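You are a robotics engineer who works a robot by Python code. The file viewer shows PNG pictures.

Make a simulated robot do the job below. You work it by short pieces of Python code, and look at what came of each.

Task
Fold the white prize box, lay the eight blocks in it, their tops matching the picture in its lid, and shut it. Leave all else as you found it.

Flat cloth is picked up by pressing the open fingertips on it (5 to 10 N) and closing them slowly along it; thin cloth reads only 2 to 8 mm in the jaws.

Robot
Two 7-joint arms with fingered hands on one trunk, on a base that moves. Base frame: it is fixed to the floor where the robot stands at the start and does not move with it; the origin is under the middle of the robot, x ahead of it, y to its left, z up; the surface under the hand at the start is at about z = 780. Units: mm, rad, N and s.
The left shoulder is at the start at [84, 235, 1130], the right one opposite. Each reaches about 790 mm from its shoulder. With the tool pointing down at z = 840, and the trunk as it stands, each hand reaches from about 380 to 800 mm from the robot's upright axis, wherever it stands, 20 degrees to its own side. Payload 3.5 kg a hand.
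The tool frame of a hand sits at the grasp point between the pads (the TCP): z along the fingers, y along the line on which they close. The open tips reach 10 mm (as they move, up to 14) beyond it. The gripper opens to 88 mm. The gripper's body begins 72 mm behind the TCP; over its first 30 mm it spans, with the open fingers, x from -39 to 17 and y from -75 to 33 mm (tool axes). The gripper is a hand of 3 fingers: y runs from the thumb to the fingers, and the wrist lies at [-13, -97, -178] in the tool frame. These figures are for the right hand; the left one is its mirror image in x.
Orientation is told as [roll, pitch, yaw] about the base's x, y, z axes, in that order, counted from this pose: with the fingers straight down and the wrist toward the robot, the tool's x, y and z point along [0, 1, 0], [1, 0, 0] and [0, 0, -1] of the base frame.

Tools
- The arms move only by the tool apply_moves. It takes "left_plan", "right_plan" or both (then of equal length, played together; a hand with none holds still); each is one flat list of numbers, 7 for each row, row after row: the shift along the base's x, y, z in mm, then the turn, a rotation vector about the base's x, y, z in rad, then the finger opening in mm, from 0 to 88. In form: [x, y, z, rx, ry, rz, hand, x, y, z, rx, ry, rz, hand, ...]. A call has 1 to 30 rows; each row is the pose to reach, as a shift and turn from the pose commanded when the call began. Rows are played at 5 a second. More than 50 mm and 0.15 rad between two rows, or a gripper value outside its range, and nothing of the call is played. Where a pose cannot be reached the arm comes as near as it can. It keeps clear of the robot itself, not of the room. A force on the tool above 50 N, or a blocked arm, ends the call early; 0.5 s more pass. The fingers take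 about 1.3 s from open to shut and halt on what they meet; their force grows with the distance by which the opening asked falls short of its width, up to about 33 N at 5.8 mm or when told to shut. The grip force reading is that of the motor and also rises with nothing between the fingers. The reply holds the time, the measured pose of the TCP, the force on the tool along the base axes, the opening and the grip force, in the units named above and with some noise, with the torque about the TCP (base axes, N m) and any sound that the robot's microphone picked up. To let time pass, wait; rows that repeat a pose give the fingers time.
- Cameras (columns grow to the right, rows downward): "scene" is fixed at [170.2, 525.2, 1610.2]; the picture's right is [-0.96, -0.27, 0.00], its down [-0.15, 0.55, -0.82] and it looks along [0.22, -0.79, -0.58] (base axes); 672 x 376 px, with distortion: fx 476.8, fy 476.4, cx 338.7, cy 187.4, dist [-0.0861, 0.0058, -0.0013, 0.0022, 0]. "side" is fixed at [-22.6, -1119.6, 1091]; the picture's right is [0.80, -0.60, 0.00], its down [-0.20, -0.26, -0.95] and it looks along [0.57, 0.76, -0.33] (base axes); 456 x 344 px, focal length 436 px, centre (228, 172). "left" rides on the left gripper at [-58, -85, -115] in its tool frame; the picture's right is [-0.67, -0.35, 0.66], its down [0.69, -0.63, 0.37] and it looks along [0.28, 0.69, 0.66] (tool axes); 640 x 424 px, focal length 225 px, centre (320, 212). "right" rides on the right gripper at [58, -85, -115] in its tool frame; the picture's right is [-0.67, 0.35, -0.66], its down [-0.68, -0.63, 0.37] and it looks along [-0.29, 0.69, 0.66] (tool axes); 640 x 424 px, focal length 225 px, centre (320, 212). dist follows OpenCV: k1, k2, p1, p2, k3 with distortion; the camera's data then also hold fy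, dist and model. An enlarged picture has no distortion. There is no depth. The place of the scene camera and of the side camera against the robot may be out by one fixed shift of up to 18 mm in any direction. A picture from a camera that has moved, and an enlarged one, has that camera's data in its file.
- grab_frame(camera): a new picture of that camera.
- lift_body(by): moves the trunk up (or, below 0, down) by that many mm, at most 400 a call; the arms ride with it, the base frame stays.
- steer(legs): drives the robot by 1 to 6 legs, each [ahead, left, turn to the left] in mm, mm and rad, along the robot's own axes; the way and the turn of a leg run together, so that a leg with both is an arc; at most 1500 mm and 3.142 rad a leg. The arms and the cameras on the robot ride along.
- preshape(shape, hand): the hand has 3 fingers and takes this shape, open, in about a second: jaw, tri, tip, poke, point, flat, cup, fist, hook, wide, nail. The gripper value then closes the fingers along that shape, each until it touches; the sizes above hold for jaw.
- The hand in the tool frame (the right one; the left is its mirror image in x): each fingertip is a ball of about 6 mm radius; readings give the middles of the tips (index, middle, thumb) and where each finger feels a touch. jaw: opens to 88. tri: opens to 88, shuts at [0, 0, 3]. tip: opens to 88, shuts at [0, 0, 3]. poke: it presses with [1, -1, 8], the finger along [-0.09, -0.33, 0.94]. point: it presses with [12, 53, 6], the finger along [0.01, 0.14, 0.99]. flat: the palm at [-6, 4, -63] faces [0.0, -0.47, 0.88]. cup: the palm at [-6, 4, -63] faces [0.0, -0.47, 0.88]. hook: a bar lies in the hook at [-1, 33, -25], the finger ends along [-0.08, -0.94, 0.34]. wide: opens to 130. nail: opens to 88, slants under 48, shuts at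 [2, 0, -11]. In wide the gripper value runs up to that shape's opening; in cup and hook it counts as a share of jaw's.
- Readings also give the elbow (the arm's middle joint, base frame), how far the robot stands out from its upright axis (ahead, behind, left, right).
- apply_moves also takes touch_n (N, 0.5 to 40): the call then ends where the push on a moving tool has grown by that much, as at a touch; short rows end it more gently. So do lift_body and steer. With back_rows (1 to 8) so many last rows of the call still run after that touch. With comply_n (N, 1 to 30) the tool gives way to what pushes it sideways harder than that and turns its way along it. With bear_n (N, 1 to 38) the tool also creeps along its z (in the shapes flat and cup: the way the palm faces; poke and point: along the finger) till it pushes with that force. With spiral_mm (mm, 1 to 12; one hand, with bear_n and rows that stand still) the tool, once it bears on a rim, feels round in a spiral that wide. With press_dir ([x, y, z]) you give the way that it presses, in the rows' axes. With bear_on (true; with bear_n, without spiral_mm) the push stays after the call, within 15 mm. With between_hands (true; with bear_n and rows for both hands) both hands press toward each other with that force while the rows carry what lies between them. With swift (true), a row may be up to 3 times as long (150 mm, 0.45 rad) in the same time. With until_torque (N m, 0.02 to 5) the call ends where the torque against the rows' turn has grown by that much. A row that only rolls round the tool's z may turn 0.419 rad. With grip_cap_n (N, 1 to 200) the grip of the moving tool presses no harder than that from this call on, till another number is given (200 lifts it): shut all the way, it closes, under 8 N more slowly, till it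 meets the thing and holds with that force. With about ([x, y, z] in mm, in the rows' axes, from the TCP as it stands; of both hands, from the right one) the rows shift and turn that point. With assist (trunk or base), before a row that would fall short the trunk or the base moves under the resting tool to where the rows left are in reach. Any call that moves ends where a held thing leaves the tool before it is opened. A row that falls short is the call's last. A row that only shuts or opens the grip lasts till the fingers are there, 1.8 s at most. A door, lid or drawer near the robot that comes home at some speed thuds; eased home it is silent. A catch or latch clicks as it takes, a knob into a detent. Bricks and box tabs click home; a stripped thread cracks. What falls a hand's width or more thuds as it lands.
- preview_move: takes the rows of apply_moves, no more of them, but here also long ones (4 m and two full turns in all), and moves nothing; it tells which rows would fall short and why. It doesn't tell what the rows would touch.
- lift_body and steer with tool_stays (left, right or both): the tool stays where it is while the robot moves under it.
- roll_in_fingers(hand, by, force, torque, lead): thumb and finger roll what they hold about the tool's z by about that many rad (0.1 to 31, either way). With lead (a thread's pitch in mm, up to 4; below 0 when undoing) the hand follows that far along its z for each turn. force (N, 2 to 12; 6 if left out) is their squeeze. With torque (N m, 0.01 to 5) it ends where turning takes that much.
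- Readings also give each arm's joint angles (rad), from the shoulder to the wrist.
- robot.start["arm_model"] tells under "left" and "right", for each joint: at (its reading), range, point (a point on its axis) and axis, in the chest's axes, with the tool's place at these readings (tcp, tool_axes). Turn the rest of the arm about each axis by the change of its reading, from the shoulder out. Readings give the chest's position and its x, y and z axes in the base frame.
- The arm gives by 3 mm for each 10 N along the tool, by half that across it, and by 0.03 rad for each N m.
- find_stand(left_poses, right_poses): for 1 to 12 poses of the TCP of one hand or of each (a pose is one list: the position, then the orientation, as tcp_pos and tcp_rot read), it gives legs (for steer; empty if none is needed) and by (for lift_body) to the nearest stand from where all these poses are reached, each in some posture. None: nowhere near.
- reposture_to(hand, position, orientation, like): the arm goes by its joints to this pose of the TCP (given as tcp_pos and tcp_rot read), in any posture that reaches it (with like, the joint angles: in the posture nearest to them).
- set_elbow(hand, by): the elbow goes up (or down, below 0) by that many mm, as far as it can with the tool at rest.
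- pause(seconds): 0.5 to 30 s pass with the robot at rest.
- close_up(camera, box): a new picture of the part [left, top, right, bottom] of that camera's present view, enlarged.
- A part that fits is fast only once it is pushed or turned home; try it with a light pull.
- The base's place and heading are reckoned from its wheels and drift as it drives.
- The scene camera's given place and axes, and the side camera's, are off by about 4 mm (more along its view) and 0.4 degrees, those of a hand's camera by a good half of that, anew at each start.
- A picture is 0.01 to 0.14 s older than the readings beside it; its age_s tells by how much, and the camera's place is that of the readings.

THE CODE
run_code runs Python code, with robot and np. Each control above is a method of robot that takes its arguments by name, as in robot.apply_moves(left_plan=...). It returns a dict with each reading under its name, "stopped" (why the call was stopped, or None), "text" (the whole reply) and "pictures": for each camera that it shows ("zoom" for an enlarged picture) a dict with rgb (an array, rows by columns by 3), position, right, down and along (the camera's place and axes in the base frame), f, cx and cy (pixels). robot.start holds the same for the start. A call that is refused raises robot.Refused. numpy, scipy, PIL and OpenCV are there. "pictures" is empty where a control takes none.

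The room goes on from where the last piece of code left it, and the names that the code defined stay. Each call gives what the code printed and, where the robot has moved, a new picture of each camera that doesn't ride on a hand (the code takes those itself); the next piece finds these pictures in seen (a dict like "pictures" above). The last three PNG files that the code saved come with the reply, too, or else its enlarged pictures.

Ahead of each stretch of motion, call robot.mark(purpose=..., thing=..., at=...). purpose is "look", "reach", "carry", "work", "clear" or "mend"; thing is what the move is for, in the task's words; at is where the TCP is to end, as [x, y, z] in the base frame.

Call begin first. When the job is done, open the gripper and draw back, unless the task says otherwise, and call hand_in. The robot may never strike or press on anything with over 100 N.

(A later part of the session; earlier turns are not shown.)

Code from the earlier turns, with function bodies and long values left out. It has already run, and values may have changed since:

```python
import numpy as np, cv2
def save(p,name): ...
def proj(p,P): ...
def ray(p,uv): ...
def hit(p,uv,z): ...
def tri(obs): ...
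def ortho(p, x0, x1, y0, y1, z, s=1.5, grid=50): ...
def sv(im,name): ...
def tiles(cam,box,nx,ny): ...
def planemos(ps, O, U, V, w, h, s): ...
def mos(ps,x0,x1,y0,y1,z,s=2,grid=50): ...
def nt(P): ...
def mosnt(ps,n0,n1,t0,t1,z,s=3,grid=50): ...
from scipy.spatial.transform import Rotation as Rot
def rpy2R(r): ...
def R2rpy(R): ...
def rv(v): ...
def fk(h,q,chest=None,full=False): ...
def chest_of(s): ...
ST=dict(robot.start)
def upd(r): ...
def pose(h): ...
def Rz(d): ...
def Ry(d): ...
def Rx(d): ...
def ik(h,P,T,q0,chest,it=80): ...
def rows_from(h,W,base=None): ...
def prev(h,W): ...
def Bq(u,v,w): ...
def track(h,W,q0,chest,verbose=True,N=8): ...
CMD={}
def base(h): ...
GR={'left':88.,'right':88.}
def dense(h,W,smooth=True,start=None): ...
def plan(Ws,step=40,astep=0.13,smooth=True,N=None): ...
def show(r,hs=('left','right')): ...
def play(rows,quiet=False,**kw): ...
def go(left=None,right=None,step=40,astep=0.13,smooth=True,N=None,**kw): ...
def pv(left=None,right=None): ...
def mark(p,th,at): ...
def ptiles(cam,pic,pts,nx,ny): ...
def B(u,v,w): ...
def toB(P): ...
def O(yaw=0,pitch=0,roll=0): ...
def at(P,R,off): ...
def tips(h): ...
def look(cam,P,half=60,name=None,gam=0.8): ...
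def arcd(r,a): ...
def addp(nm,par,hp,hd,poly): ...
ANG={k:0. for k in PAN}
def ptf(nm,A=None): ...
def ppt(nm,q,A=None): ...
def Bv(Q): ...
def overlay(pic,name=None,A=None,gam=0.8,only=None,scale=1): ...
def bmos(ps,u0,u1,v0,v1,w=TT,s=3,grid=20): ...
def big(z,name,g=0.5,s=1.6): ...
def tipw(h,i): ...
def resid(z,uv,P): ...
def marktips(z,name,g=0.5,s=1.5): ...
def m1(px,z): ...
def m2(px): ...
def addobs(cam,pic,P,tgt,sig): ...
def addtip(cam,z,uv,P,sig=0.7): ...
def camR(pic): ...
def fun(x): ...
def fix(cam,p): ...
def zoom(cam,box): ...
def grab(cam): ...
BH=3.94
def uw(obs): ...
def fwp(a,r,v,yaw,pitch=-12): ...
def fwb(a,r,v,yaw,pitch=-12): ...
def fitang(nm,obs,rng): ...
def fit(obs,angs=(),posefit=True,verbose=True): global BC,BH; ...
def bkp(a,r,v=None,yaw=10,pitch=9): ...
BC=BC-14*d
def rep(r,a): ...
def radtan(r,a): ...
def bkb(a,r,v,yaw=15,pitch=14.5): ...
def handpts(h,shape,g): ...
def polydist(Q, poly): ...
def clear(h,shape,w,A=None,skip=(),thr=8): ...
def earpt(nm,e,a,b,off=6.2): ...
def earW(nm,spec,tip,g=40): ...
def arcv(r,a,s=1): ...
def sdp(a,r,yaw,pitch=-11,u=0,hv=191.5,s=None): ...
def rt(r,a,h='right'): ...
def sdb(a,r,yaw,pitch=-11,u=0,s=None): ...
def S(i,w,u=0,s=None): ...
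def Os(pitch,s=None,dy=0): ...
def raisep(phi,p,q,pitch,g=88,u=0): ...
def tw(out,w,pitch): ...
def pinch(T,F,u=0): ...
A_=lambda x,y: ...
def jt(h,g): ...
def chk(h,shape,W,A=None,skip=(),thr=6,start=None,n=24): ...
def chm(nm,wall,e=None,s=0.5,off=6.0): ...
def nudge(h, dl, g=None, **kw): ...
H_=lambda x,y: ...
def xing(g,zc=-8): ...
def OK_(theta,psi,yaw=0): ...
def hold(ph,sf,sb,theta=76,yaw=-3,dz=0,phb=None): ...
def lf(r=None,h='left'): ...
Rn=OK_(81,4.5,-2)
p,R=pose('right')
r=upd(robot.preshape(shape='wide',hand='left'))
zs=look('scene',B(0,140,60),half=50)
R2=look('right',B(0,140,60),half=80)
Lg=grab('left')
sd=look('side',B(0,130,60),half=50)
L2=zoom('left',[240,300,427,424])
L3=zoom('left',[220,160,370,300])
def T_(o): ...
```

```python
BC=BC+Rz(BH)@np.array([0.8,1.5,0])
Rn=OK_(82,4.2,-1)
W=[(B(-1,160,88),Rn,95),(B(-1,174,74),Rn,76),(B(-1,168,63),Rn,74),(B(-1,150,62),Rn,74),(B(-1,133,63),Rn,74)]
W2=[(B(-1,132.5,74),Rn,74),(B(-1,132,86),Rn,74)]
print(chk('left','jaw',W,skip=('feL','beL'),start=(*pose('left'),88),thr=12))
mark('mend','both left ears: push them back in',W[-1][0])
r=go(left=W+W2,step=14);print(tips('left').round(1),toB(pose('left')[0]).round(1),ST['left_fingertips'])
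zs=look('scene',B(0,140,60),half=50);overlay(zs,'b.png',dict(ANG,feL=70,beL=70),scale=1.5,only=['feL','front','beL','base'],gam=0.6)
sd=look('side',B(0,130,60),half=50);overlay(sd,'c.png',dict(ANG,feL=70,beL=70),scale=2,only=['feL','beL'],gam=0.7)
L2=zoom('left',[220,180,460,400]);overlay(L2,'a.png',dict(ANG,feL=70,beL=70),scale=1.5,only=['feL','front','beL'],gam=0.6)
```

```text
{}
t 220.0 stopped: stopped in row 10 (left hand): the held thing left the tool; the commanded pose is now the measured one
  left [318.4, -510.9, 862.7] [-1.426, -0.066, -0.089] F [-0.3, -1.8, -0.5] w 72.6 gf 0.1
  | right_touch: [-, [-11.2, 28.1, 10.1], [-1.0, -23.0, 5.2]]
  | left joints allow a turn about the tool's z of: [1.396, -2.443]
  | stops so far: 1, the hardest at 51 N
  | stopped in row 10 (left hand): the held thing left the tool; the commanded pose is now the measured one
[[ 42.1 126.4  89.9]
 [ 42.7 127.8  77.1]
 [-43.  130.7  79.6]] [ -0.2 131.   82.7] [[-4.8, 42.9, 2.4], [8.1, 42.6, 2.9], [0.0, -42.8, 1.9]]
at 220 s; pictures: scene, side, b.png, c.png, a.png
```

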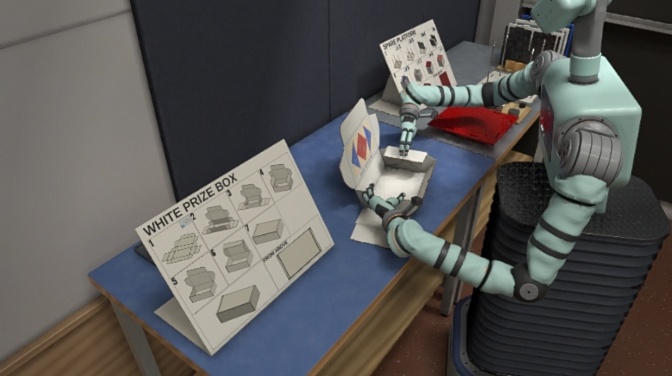

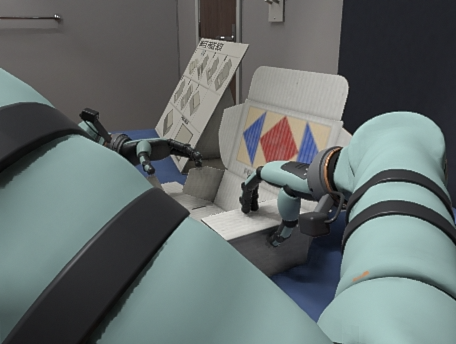

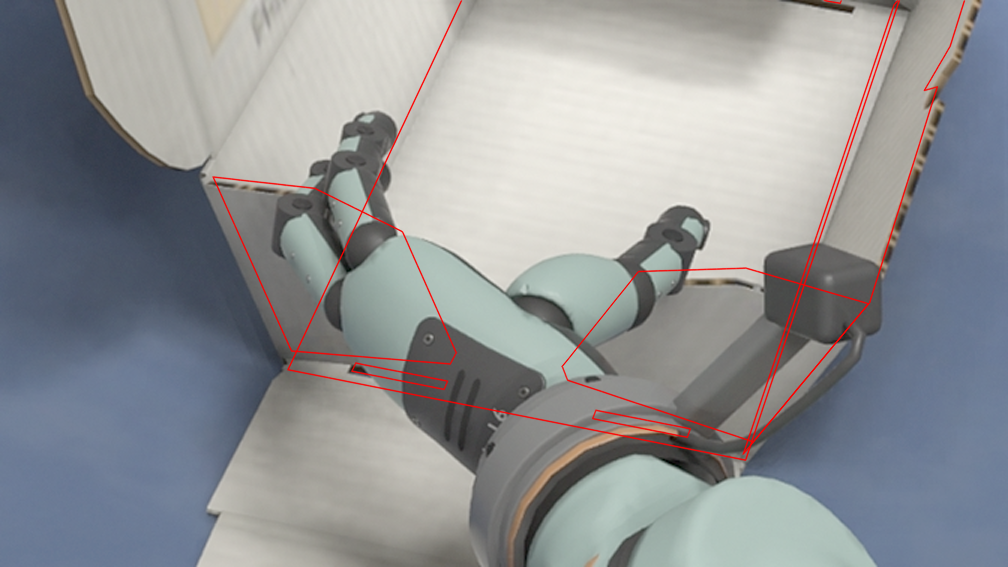

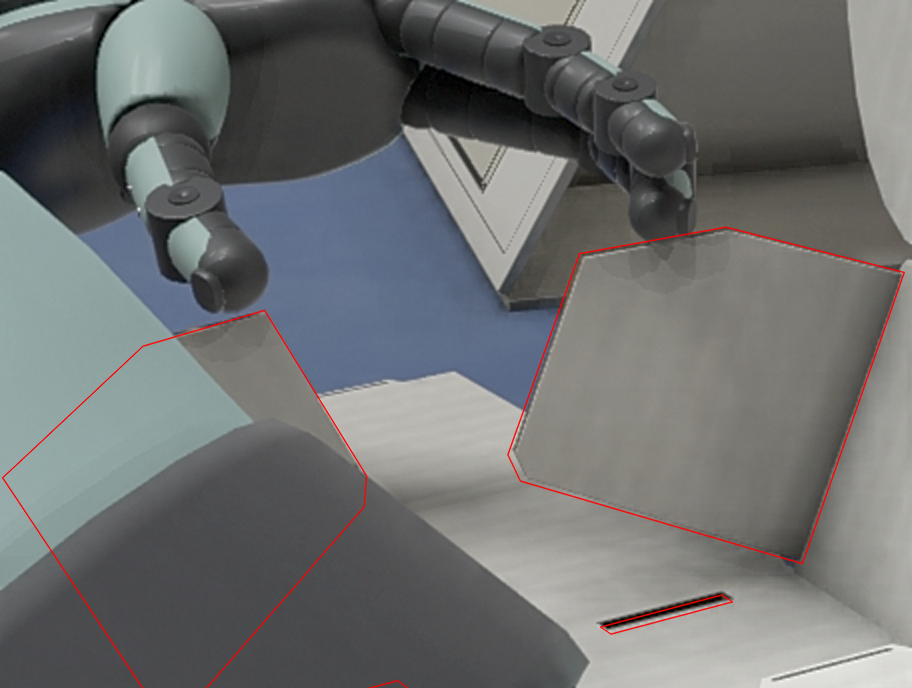

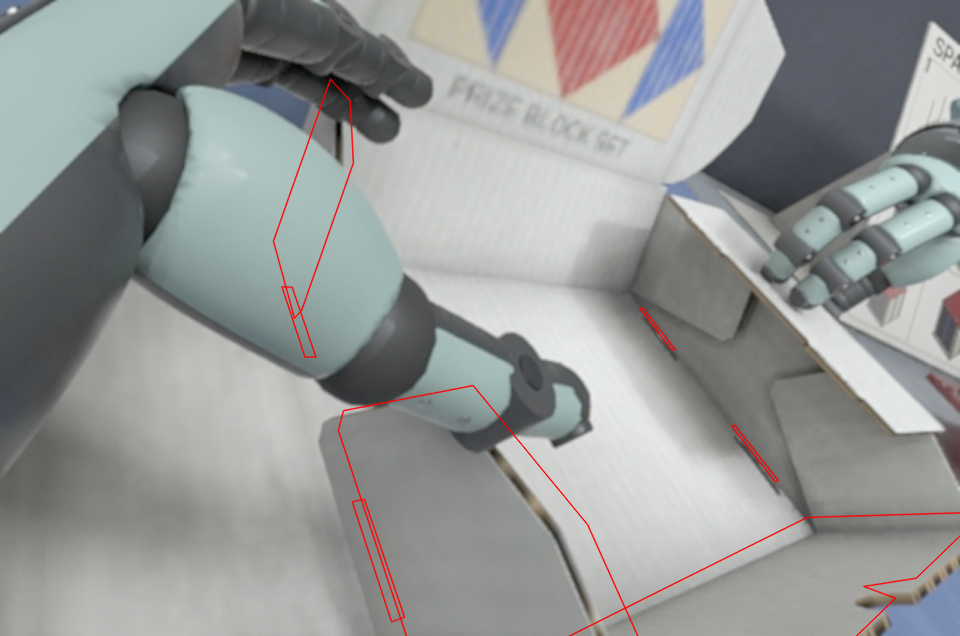

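```python
ANG['feL']=68;ANG['beL']=69
F0,M0=lf()
mark('work','front and back walls of the box: hold them upright',B(0,131,64))
r=upd(robot.apply_moves(left_plan=nudge('left',[(0,0,-3,74),(0,0,-5.5,74),(0,0,-7.5,74),(0,0,-8.5,74),(0,0,-8.5,74),(0,0,-8.5,74)]),touch_n=14));show(r,('left',))
print(tips('left').round(1),toB(pose('left')[0]).round(1),lf(),F0,M0)
def tch(h='left'):
    p,R=pose(h);import re
    for l in ST['text'].split('\n') if 'text' in ST else []: pass
    return [None if q is None or isinstance(q,str) else toB(p+R@np.array(q)).round(1) for q in ST[h+'_touch']] if not isinstance(ST[h+'_touch'],str) else ST[h+'_touch']
print(tch())
sd=look('side',B(0,130,60),half=50);overlay(sd,'c.png',scale=2,only=['feL','beL'],gam=0.7)
L2=zoom('left',[220,180,460,400]);overlay(L2,'a.png',scale=1.5,only=['feL','front','beL'],gam=0.6)
```

```text
t 221.6 stopped: None
  left [318.3, -510.8, 858.3] [-1.426, -0.07, -0.088] F [0.3, 0.3, 5.8] w 73.8 gf 0.1
  | left_mean force: [-0.35, 1.13, 4.73]
  | left_touch: [-, [12.0, 47.0, -3.2], [4.6, -45.8, -2.6]]
  | right_mean force: [0.14, -0.86, 1.3]
  | right_touch: [-, [-10.1, 26.4, 10.6], -]
  | left joints allow a turn about the tool's z of: [1.396, -2.443]
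  | stops so far: 1, the hardest at 51 N
[[ 42.  126.5  85.7]
 [ 42.8 128.3  72.6]
 [-44.4 129.1  76. ]] [ -0.4 131.1  78.3] (array([0.3, 0.3, 5.8]), array([ 0.03, -0.12,  0.03])) [-0.2 -1.8 -0.5] [-0.    0.01 -0.02]
[None, array([ 47.5, 134.3,  70.2]), array([-45.6, 135.9,  70.9])]
at 222 s; pictures: scene, side, c.png, a.png
```

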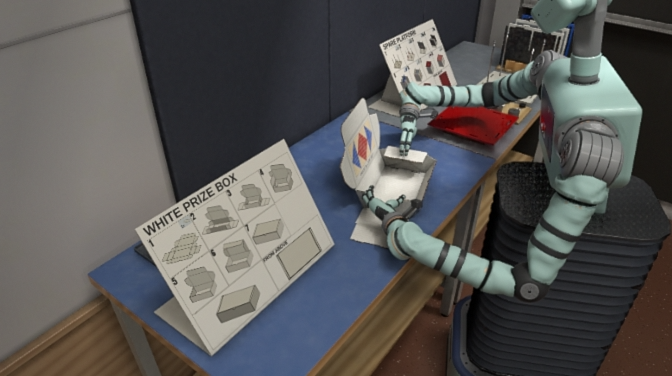

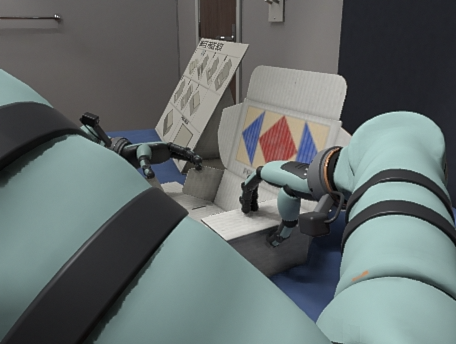

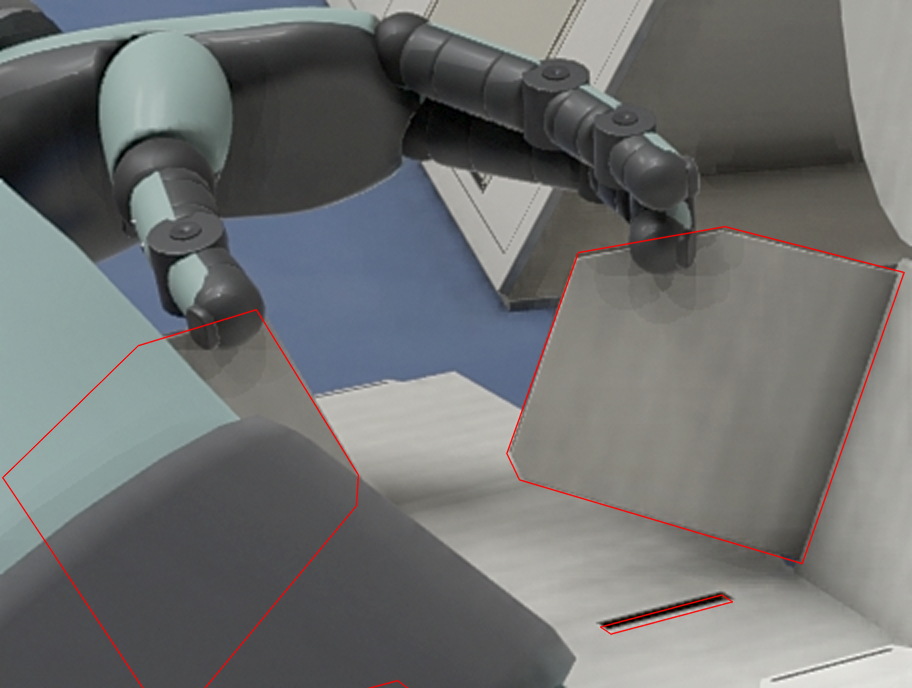

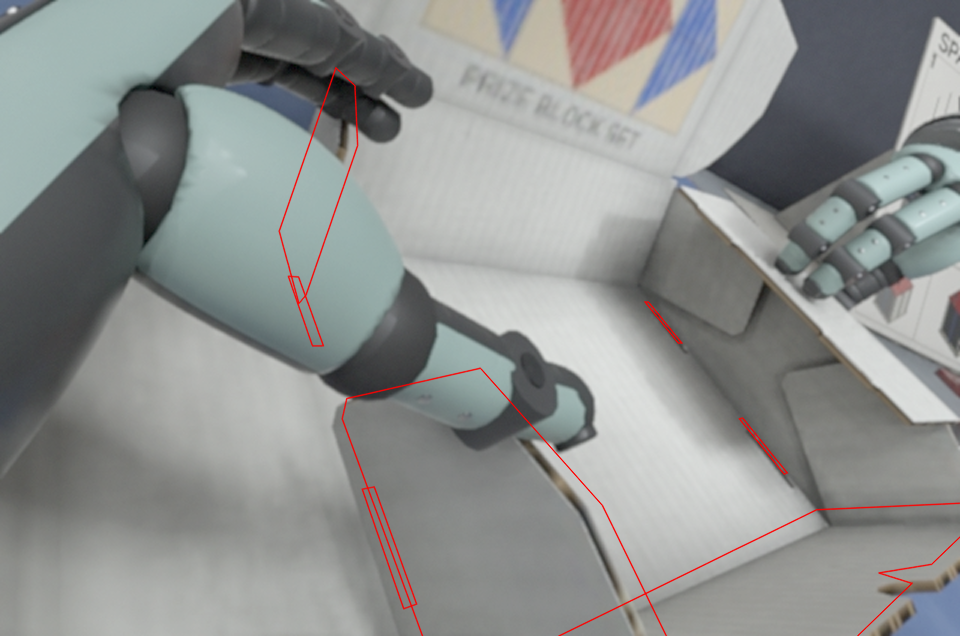

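```python
def rowsL(spec):
    zt=pose('left')[1][:,2];rows=[]
    for du,dv,dw,ps,g in spec: rows+=list(Rz(BH)@np.array([du,dv,dw],float))+list(zt*np.radians(ps))+[g]
    return [float(x) for x in rows]
spec=[(0,0,-1.5,0.7,74),(0,0,-3,1.3,74),(0,-0.3,-3.9,1.4,68),(0,-0.6,-4.9,1.5,62),(0,-0.9,-6,1.7,56),(0,-1.2,-7.2,1.9,50),(0,-1.5,-8.5,2.1,44),(0,-1.5,-8.5,2.1,44),(0,-1.5,-8.5,2.1,44)]
r=upd(robot.apply_moves(left_plan=rowsL(spec),touch_n=20));GR['left']=44;show(r)
print(tips('left').round(1),toB(pose('left')[0]).round(1),lf(),tch())
A=dict(ANG,front=77,back=78)
sd=look('side',B(0,20,60),half=90);overlay(sd,'c.png',A,scale=2,gam=0.7)
Lg=grab('left');overlay(Lg,'a.png',A,scale=1.5,gam=0.6)
zs=look('scene',B(0,30,60),half=80);overlay(zs,'b.png',A,scale=1.5)
```

```text
t 224.0 stopped: None
  left [319.6, -508.5, 853.9] [-1.425, -0.104, -0.101] F [3.0, 8.4, 16.8] w 43.4 gf 0.0
  right [302.5, -746.3, 852.2] [0.007, -0.457, 1.543] F [0.9, -2.3, 0.3] w 44.5 gf 0.0
  | left_mean force: [2.43, 6.41, 14.3]
  | left_touch: [-, [14.0, 33.7, -1.8], [1.3, -39.1, -10.8]]
  | right_mean force: [0.17, -1.38, 0.63]
  | right_touch: [-, [-10.9, 27.4, 10.1], [-0.6, -24.8, 4.7]]
  | left joints allow a turn about the tool's z of: [1.396, -2.443]
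  | stops so far: 1, the hardest at 51 N
[[ 28.3 128.1  81.5]
 [ 27.8 131.2  67.7]
 [-27.6 131.3  73.2]] [  0.8 133.5  73.9] (array([ 2.6,  8.5, 16.8]), array([ 0.18,  0.08, -0.18])) [None, array([ 35.9, 135.6,  63.9]), array([-37.5, 146.2,  70.1])]
at 224 s; pictures: scene, side, c.png, a.png, b.png
```

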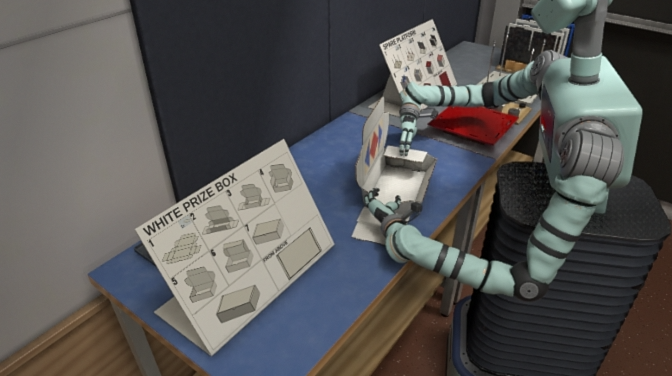

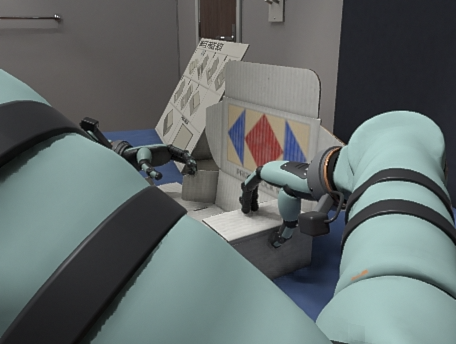

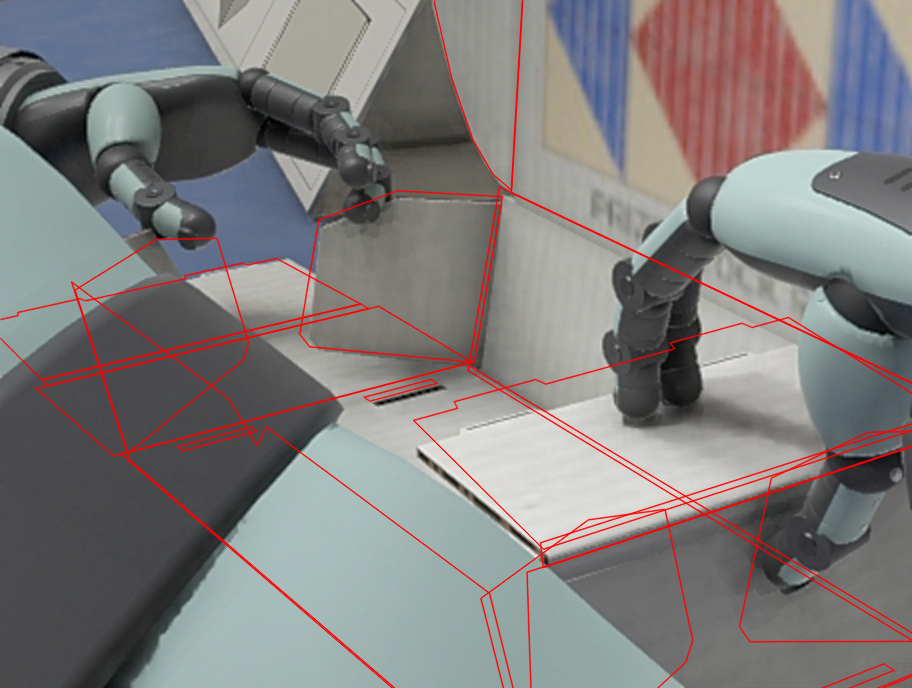

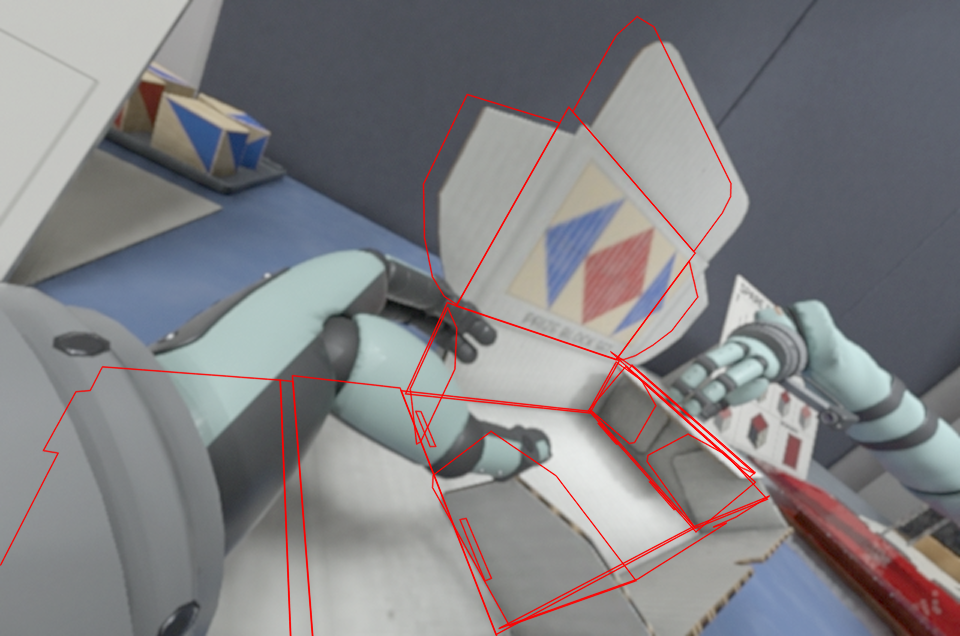

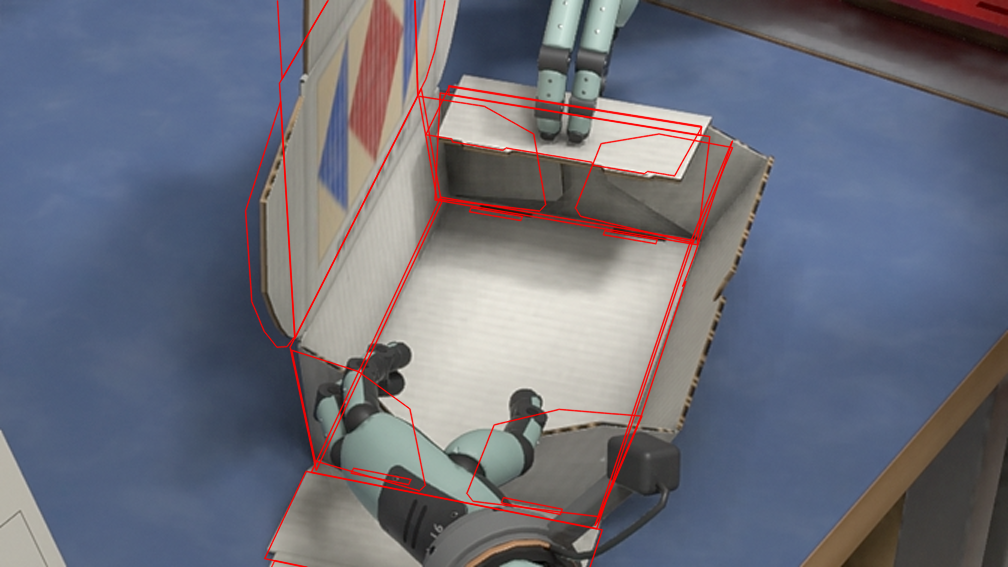

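```python
L2=zoom('left',[250,230,450,400]);sv((255*(np.asarray(L2['rgb'])/255.)**0.6).astype(np.uint8),'a.png')
R2=look('right',B(0,140,60),half=70);sv((255*(np.asarray(R2['rgb'])/255.)**0.7).astype(np.uint8),'c.png')
zs=look('scene',B(-70,260,60),half=100);sv((255*(np.asarray(zs['rgb'])/255.)**0.7).astype(np.uint8),'b.png')
print(ST['left_joint angles'],ST['left_elbow'],ST['chest position'],ST['left_fingertips'])
P,T,pts,axs=fk('left',ST['left_joint angles'],chest_of(ST),True);print(P.round(),pts.round())
```

```text
[0.298, 0.269, -0.052, 1.662, 1.93, -1.089, 0.396] [-47.1, -297.3, 832.7] [-141.4, -616.0, 1122.2] [[-5.2, 28.3, 3.3], [8.7, 26.3, 2.3], [-2.7, -28.2, 3.2]]
[ 318. -507.  854.] [[-113. -440. 1116.]
 [-111. -372. 1116.]
 [-100. -349. 1030.]
 [ -46. -297.  830.]
 [  49. -300.  820.]
 [ 239. -321.  857.]
 [ 268. -367.  854.]]
at 224 s; pictures: a.png, c.png, b.png
```

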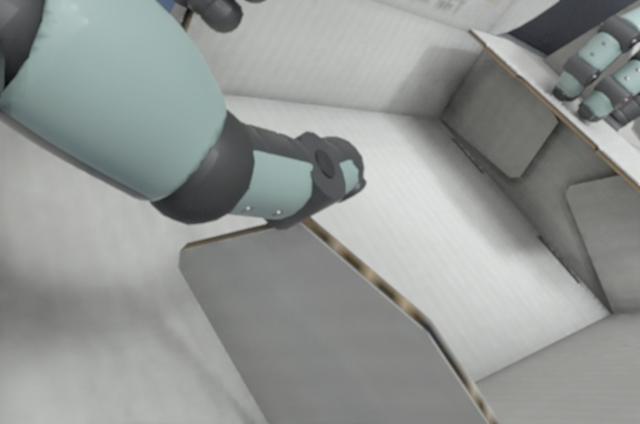

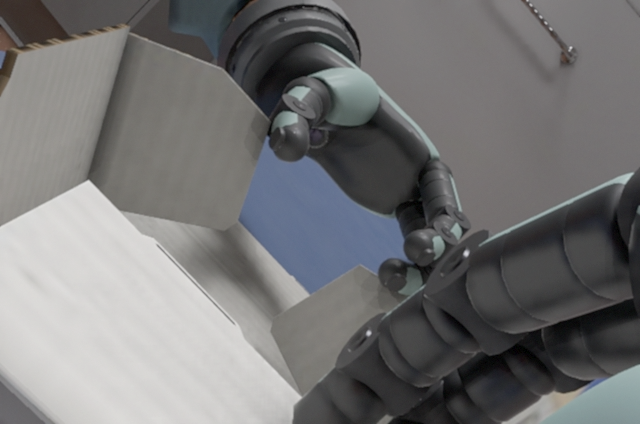

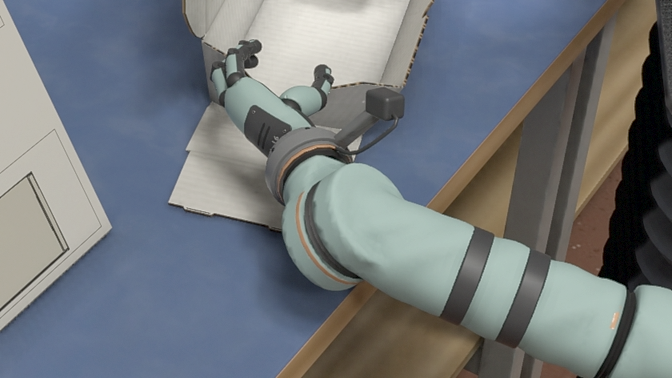

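```python
Rc=OK_(82,6.3,-1);Pc=B(-0.2,129.5,65.7)   # commanded pose at present
print(np.degrees(Rot.from_matrix(pose('left')[1]@Rc.T).as_rotvec()).round(1))
fpt=lambda g:np.array([14,g/2+12,-2.])
Pf0=toB(Pc+Rc@fpt(44));print(Pf0)
def Kp(dPf,theta,psi,g,yaw=-1):
    R=OK_(theta,psi,yaw);return (Bv(Pf0+np.array(dPf,float))-R@fpt(g),R,g)
def cplay(h,W,basep,**kw):
    r=upd(robot.apply_moves(**{h+'_plan':rows_from(h,W,basep)},**kw));GR[h]=W[-1][2];return r
W=[Kp((0,0.5,1.5),82.5,3,44),Kp((0,1,3),83.5,-1,44),Kp((-1,1.5,3.5),85,-4,50),Kp((-2,1.5,3),86,-5,57),Kp((-2,1.5,3),86,-5,57)]
for w in W: print(toB(w[0]).round(1),'wrist',toB(w[0]+w[1]@[13,-97,-178]).round(),'thumb',toB(w[0]+w[1]@[6,-w[2]/2-10,-9]).round(1))
mark('mend','front left ear: set the thumb on its edge anew',W[-1][0])
r=cplay('left',W,(Pc,Rc));show(r);Pc,Rc=W[-1][:2]
print(tips('left').round(1),toB(pose('left')[0]).round(1),lf(),tch())
A=dict(ANG,front=64,back=83,feL=62)
sd=look('side',B(0,130,60),half=50);overlay(sd,'c.png',A,scale=2,gam=0.7,only=['feL','beL','base'])
L2=zoom('left',[250,230,450,400]);overlay(L2,'a.png',A,scale=1.5,gam=0.6,only=['feL','front'])
zs=look('scene',B(0,30,60),half=80);overlay(zs,'b.png',A,scale=1.5)
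```

```text
[ 0.3  0.3 -0.8]
[ 35.2 132.3  55.9]
[  0.5 129.8  69.2] wrist [-93. 310.  75.] thumb [-31.  140.3  62.8]
[  1.4 130.3  73.2] wrist [-93. 310.  82.] thumb [-30.5 140.4  68.8]
[ -1.8 131.   75.7] wrist [-96. 310.  85.] thumb [-37.  140.9  73. ]
[ -6.  131.3  76.2] wrist [-101.  311.   84.] thumb [-44.7 141.1  74.2]
[ -6.  131.3  76.2] wrist [-101.  311.   84.] thumb [-44.7 141.1  74.2]
t 225.8 stopped: None
  left [313.1, -508.7, 858.8] [-1.498, 0.092, -0.074] F [-0.6, 0.8, 1.4] w 60.4 gf 0.0
  right [303.0, -746.8, 851.9] [0.006, -0.459, 1.542] F [0.4, -0.9, 0.6] w 41.9 gf 0.1
  | left_touch: [-, [15.1, 47.7, -4.5], -]
  | right_touch: [-, [-9.9, 26.9, 9.6], [0.8, -21.2, 4.9]]
  | left joints allow a turn about the tool's z of: [1.571, -2.269]
  | stops so far: 1, the hardest at 51 N
[[ 29.5 128.9  80.6]
 [ 32.8 129.9  64.7]
 [-41.1 130.4  81.9]] [ -5.7 132.9  78.8] (array([-0.6,  0.8,  1.4]), array([ 0.  , -0.03,  0.01])) [None, array([ 40.6, 137.5,  59.7]), None]
at 226 s; pictures: scene, side, c.png, a.png, b.png
```

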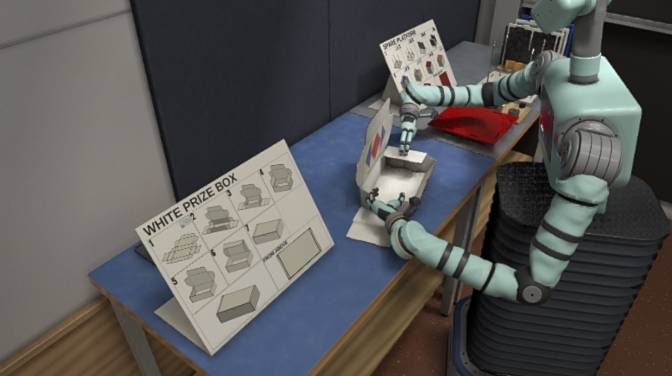

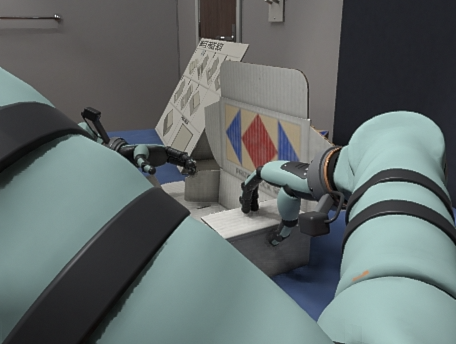

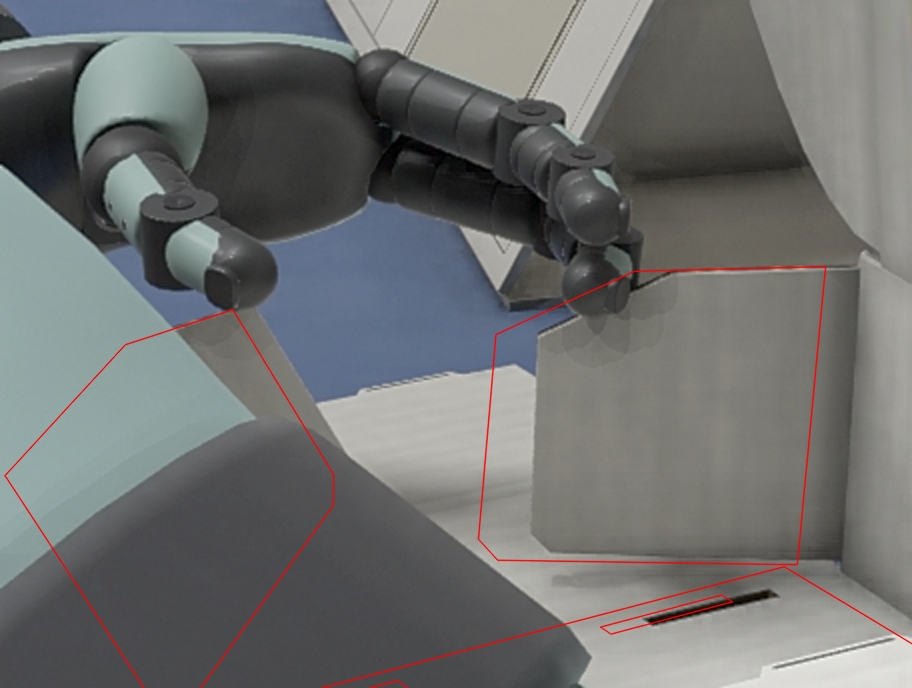

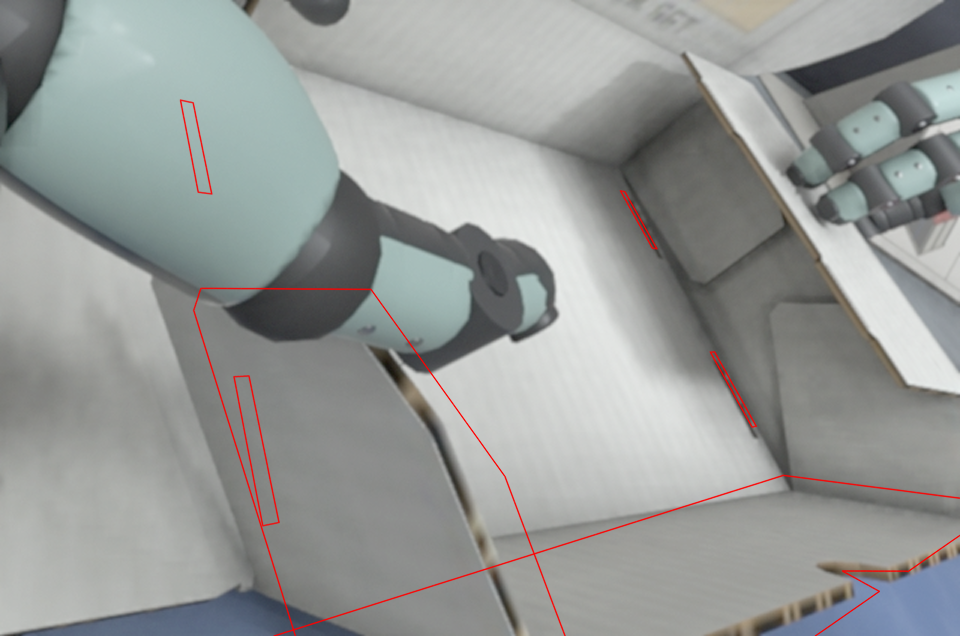

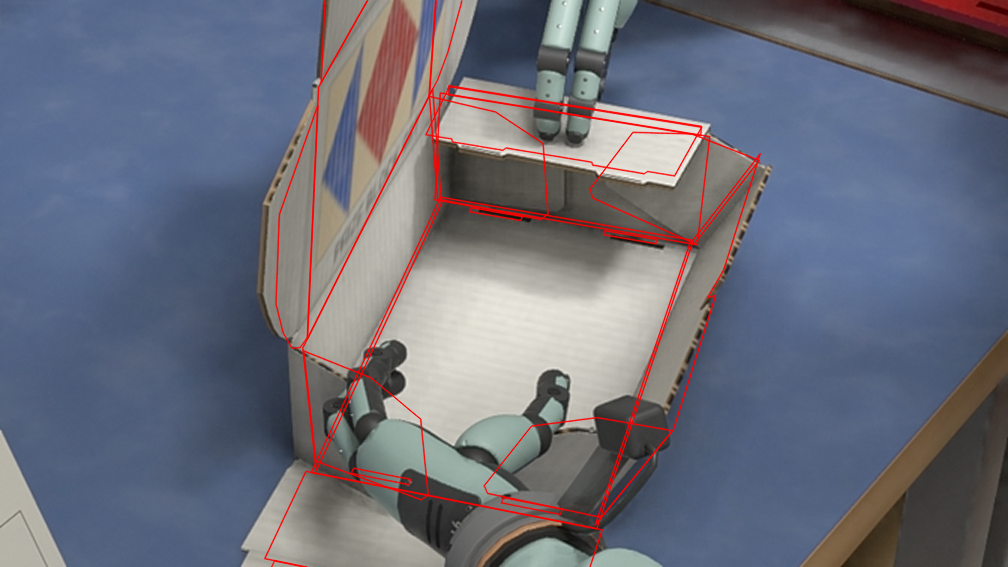

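```python
obs=[(sd,'base',(35,116),H_(711,608)),(zs,'outL',(68.5,189),A_(242,548)),(zs,'base',(35,-116),A_(503,217)),(zs,'base',(-35,-116),A_(636,243)),
(L2,'base',(-66,123),A_(245,588)),(L2,'base',(-64.6,-120),A_(791,490)),
(sd,'beL',(128.3,156,2.8),H_(680,272)),(sd,'beL',(115,181.5,2.8),H_(539,337)),(sd,'beL',(74,182,2.8),H_(532,534)),(sd,'back',(133.5,119.5,2.8),H_(862,255)),(zs,'back',(133.5,119.5,1.4),A_(289,345)),
(L2,'feL',(-128.3,156,1.4),A_(437,428)),(sd,'feL',(-115,181.5,2.8),H_(255,308)),(L2,'feL',(-74,182,0),A_(153,283)),
(zs,'front',(-132.5,-119.5,1.4),A_(768,167)),(L2,'front',(-122,0,1.4),A_(824,567)),(zs,'outR',(68.5,-189,0),A_(465,80))]
BC0,BH0=BC.copy(),BH
fit(obs[:-1],angs=('feL','beL','front','back'))
print(tips('left').round(1),toB(pose('left')[0]).round(1),tch(),tips('right').round(1))
for nm,f in(('feL',-1),('beL',1)): print(nm,[ppt(nm,(f*a,b,1.4)).round(1) for a,b in((130.5,119),(128.3,156),(115,181.5))])
overlay(sd,'c.png',scale=2,gam=0.7,only=['feL','beL','base']);overlay(L2,'a.png',scale=1.5,gam=0.6,only=['feL','front']);overlay(zs,'b.png',scale=1.5)
```

```text
[ 313.7 -641.8  780. ] -5.92 {'feL': np.float64(55.9), 'beL': np.float64(72.2), 'front': np.float64(64.0), 'back': np.float64(83.7)} res [0.7 0.3 1.8 1.5 1.4 0.9 0.4 0.3 2.  1.6 2.5 0.8 1.9 3.7 2.8 1.3]
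[[ 20.9 130.1  80.6]
 [ 24.2 131.3  64.7]
 [-49.6 128.   81.9]] [-14.4 132.4  78.8] [None, array([ 31.6, 139.3,  59.7]), None] [[  -6.6  -79.4   82. ]
 [   6.2  -79.4   80.9]
 [   0.8 -128.3   57.3]]
feL [array([-93.9, 118.8,  59.6]), array([-65.4, 139.5,  71. ]), array([-40.6, 153.8,  68.3])]
beL [array([ 72.6, 118.7,  65.6]), array([ 37.4, 129.9,  67.3]), array([ 11.8, 137.7,  56.7])]
at 226 s; pictures: c.png, a.png, b.png
```

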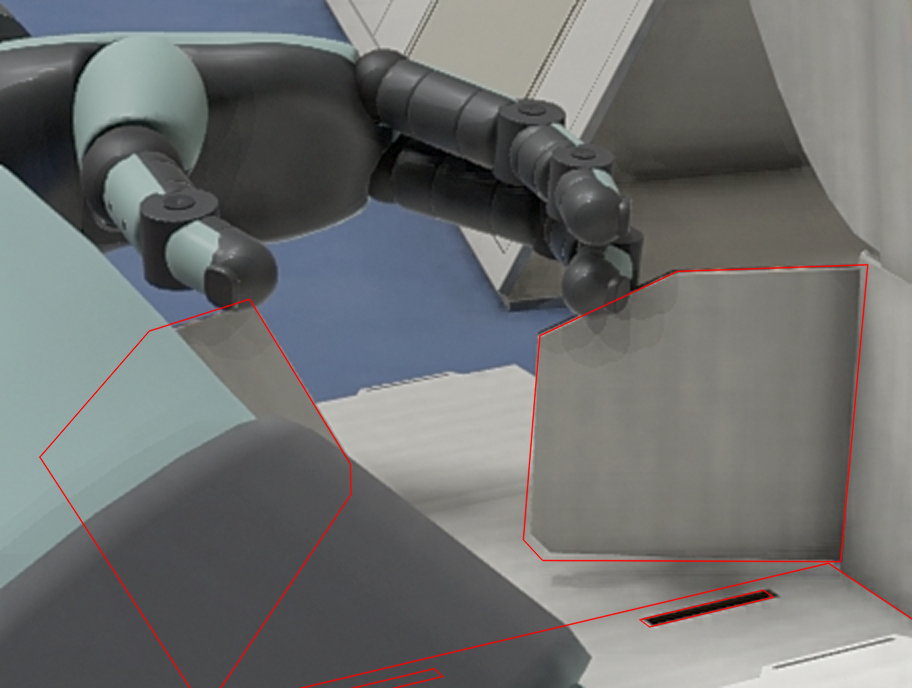

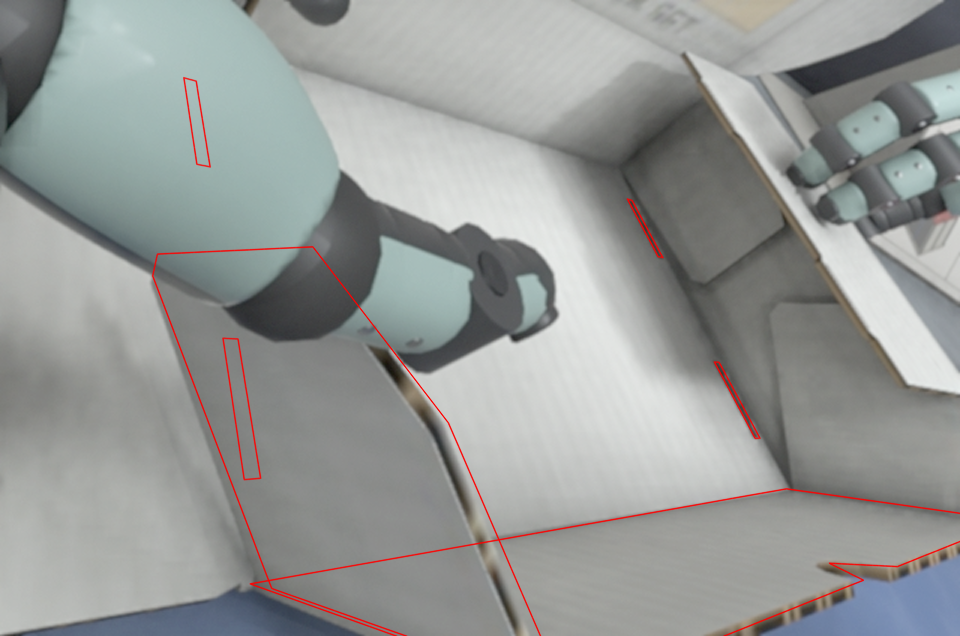

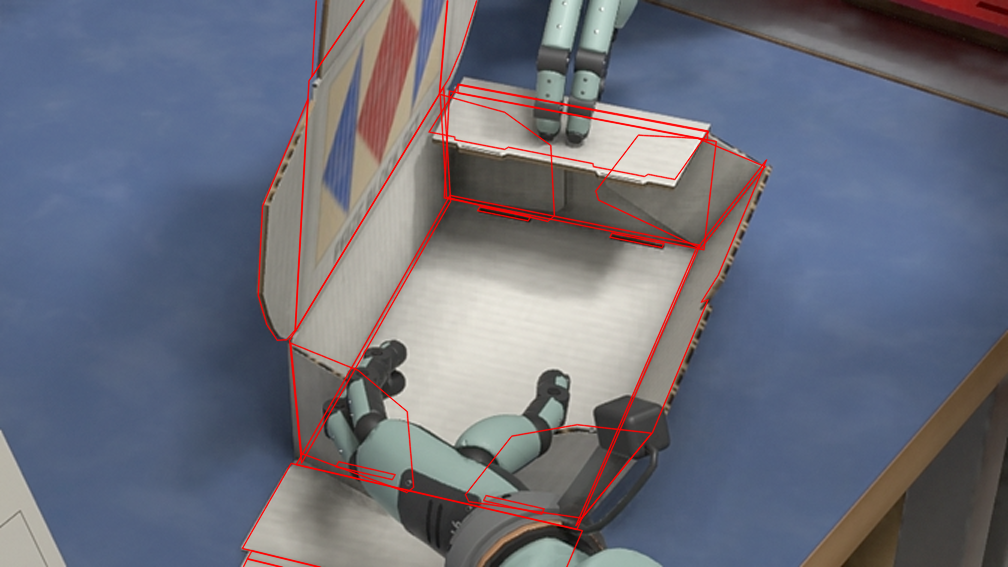

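```python
Pf0=toB(Pc+Rc@fpt(57));print(Pf0,np.degrees(Rot.from_matrix(OK_(86,-5,1.9)@Rc.T).as_rotvec()).round(1))
W=[Kp((0,0,0),85,-4.7,67,2.6),Kp((0,0,0),84,-4.2,78,3.6),Kp((0,0,0),83,-3.2,89,4.5),Kp((0,0,-0.5),83,-1,89,4.5),Kp((0,0,-1.5),83,0.6,89,4.5),Kp((0,0,-2.3),83,1.6,89,4.5),Kp((0,0,-2.3),83,1.6,89,4.5),Kp((0,0,-2.3),83,1.6,89,4.5)]
for w in W: print(toB(w[0]).round(1),'wrist',toB(w[0]+w[1]@[13,-97,-178]).round(),'thumb c',toB(w[0]+w[1]@[0,-w[2]/2-6,1]).round(1))
mark('mend','front left ear: set the thumb on its straight edge',W[-1][0])
r=cplay('left',W,(Pc,Rc));show(r);Pc,Rc=W[-1][:2]
print(tips('left').round(1),toB(pose('left')[0]).round(1),lf(),tch())
sd=look('side',B(0,130,60),half=50);overlay(sd,'c.png',scale=2,gam=0.7,only=['feL','beL','base'])
L2=zoom('left',[250,250,460,424]);overlay(L2,'a.png',scale=1.5,gam=0.6,only=['feL','front'])
R2=look('right',B(0,140,60),half=70);overlay(R2,'b.png',scale=1.5,only=['feL','beL'],gam=0.7)
```

```text
[ 24.4 135.2  58.9] [0. 0. 0.]
[-19.6 129.7  76.3] wrist [-125.  303.   87.] thumb c [-58.9 126.6  79.5]
[-25.1 128.2  76.3] wrist [-134.  299.   89.] thumb c [-69.8 124.1  79.5]
[-30.7 126.8  75.7] wrist [-142.  296.   90.] thumb c [-80.9 121.5  78.3]
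[-31.4 127.   73. ] wrist [-142.  297.   84.] thumb c [-81.6 121.9  73.8]
[-31.8 127.1  70.5] wrist [-142.  297.   78.] thumb c [-82.1 122.3  69.8]
[-32.  127.3  68.7] wrist [-142.  298.   75.] thumb c [-82.3 122.5  67.2]
[-32.  127.3  68.7] wrist [-142.  298.   75.] thumb c [-82.3 122.5  67.2]
[-32.  127.3  68.7] wrist [-142.  298.   75.] thumb c [-82.3 122.5  67.2]
t 228.3 stopped: None
  left [294.9, -511.7, 850.4] [-1.444, -0.022, -0.034] F [-0.2, 0.4, 1.7] w 86.6 gf 0.1
  right [302.9, -746.6, 851.9] [0.006, -0.459, 1.542] F [0.3, 0.2, 1.3] w 43.2 gf 0.1
  | left_mean force: [-0.34, 0.01, 1.26]
  | left_touch: [-, [13.8, 57.6, -9.5], -]
  | right_mean force: [0.19, -0.14, 0.55]
  | right_touch: [-, [-11.4, 26.9, 10.0], -]
  | left joints allow a turn about the tool's z of: [1.571, -2.443]
  | stops so far: 1, the hardest at 51 N
[[ 18.6 129.1  75.5]
 [ 17.8 130.   63.1]
 [-83.5 122.9  68.9]] [-32.1 127.5  70.4] (array([-0.2,  0.4,  1.7]), array([ 0.02, -0.05,  0.01])) [None, array([ 24.8, 142.7,  59.2]), None]
at 228 s; pictures: scene, side, c.png, a.png, b.png
```

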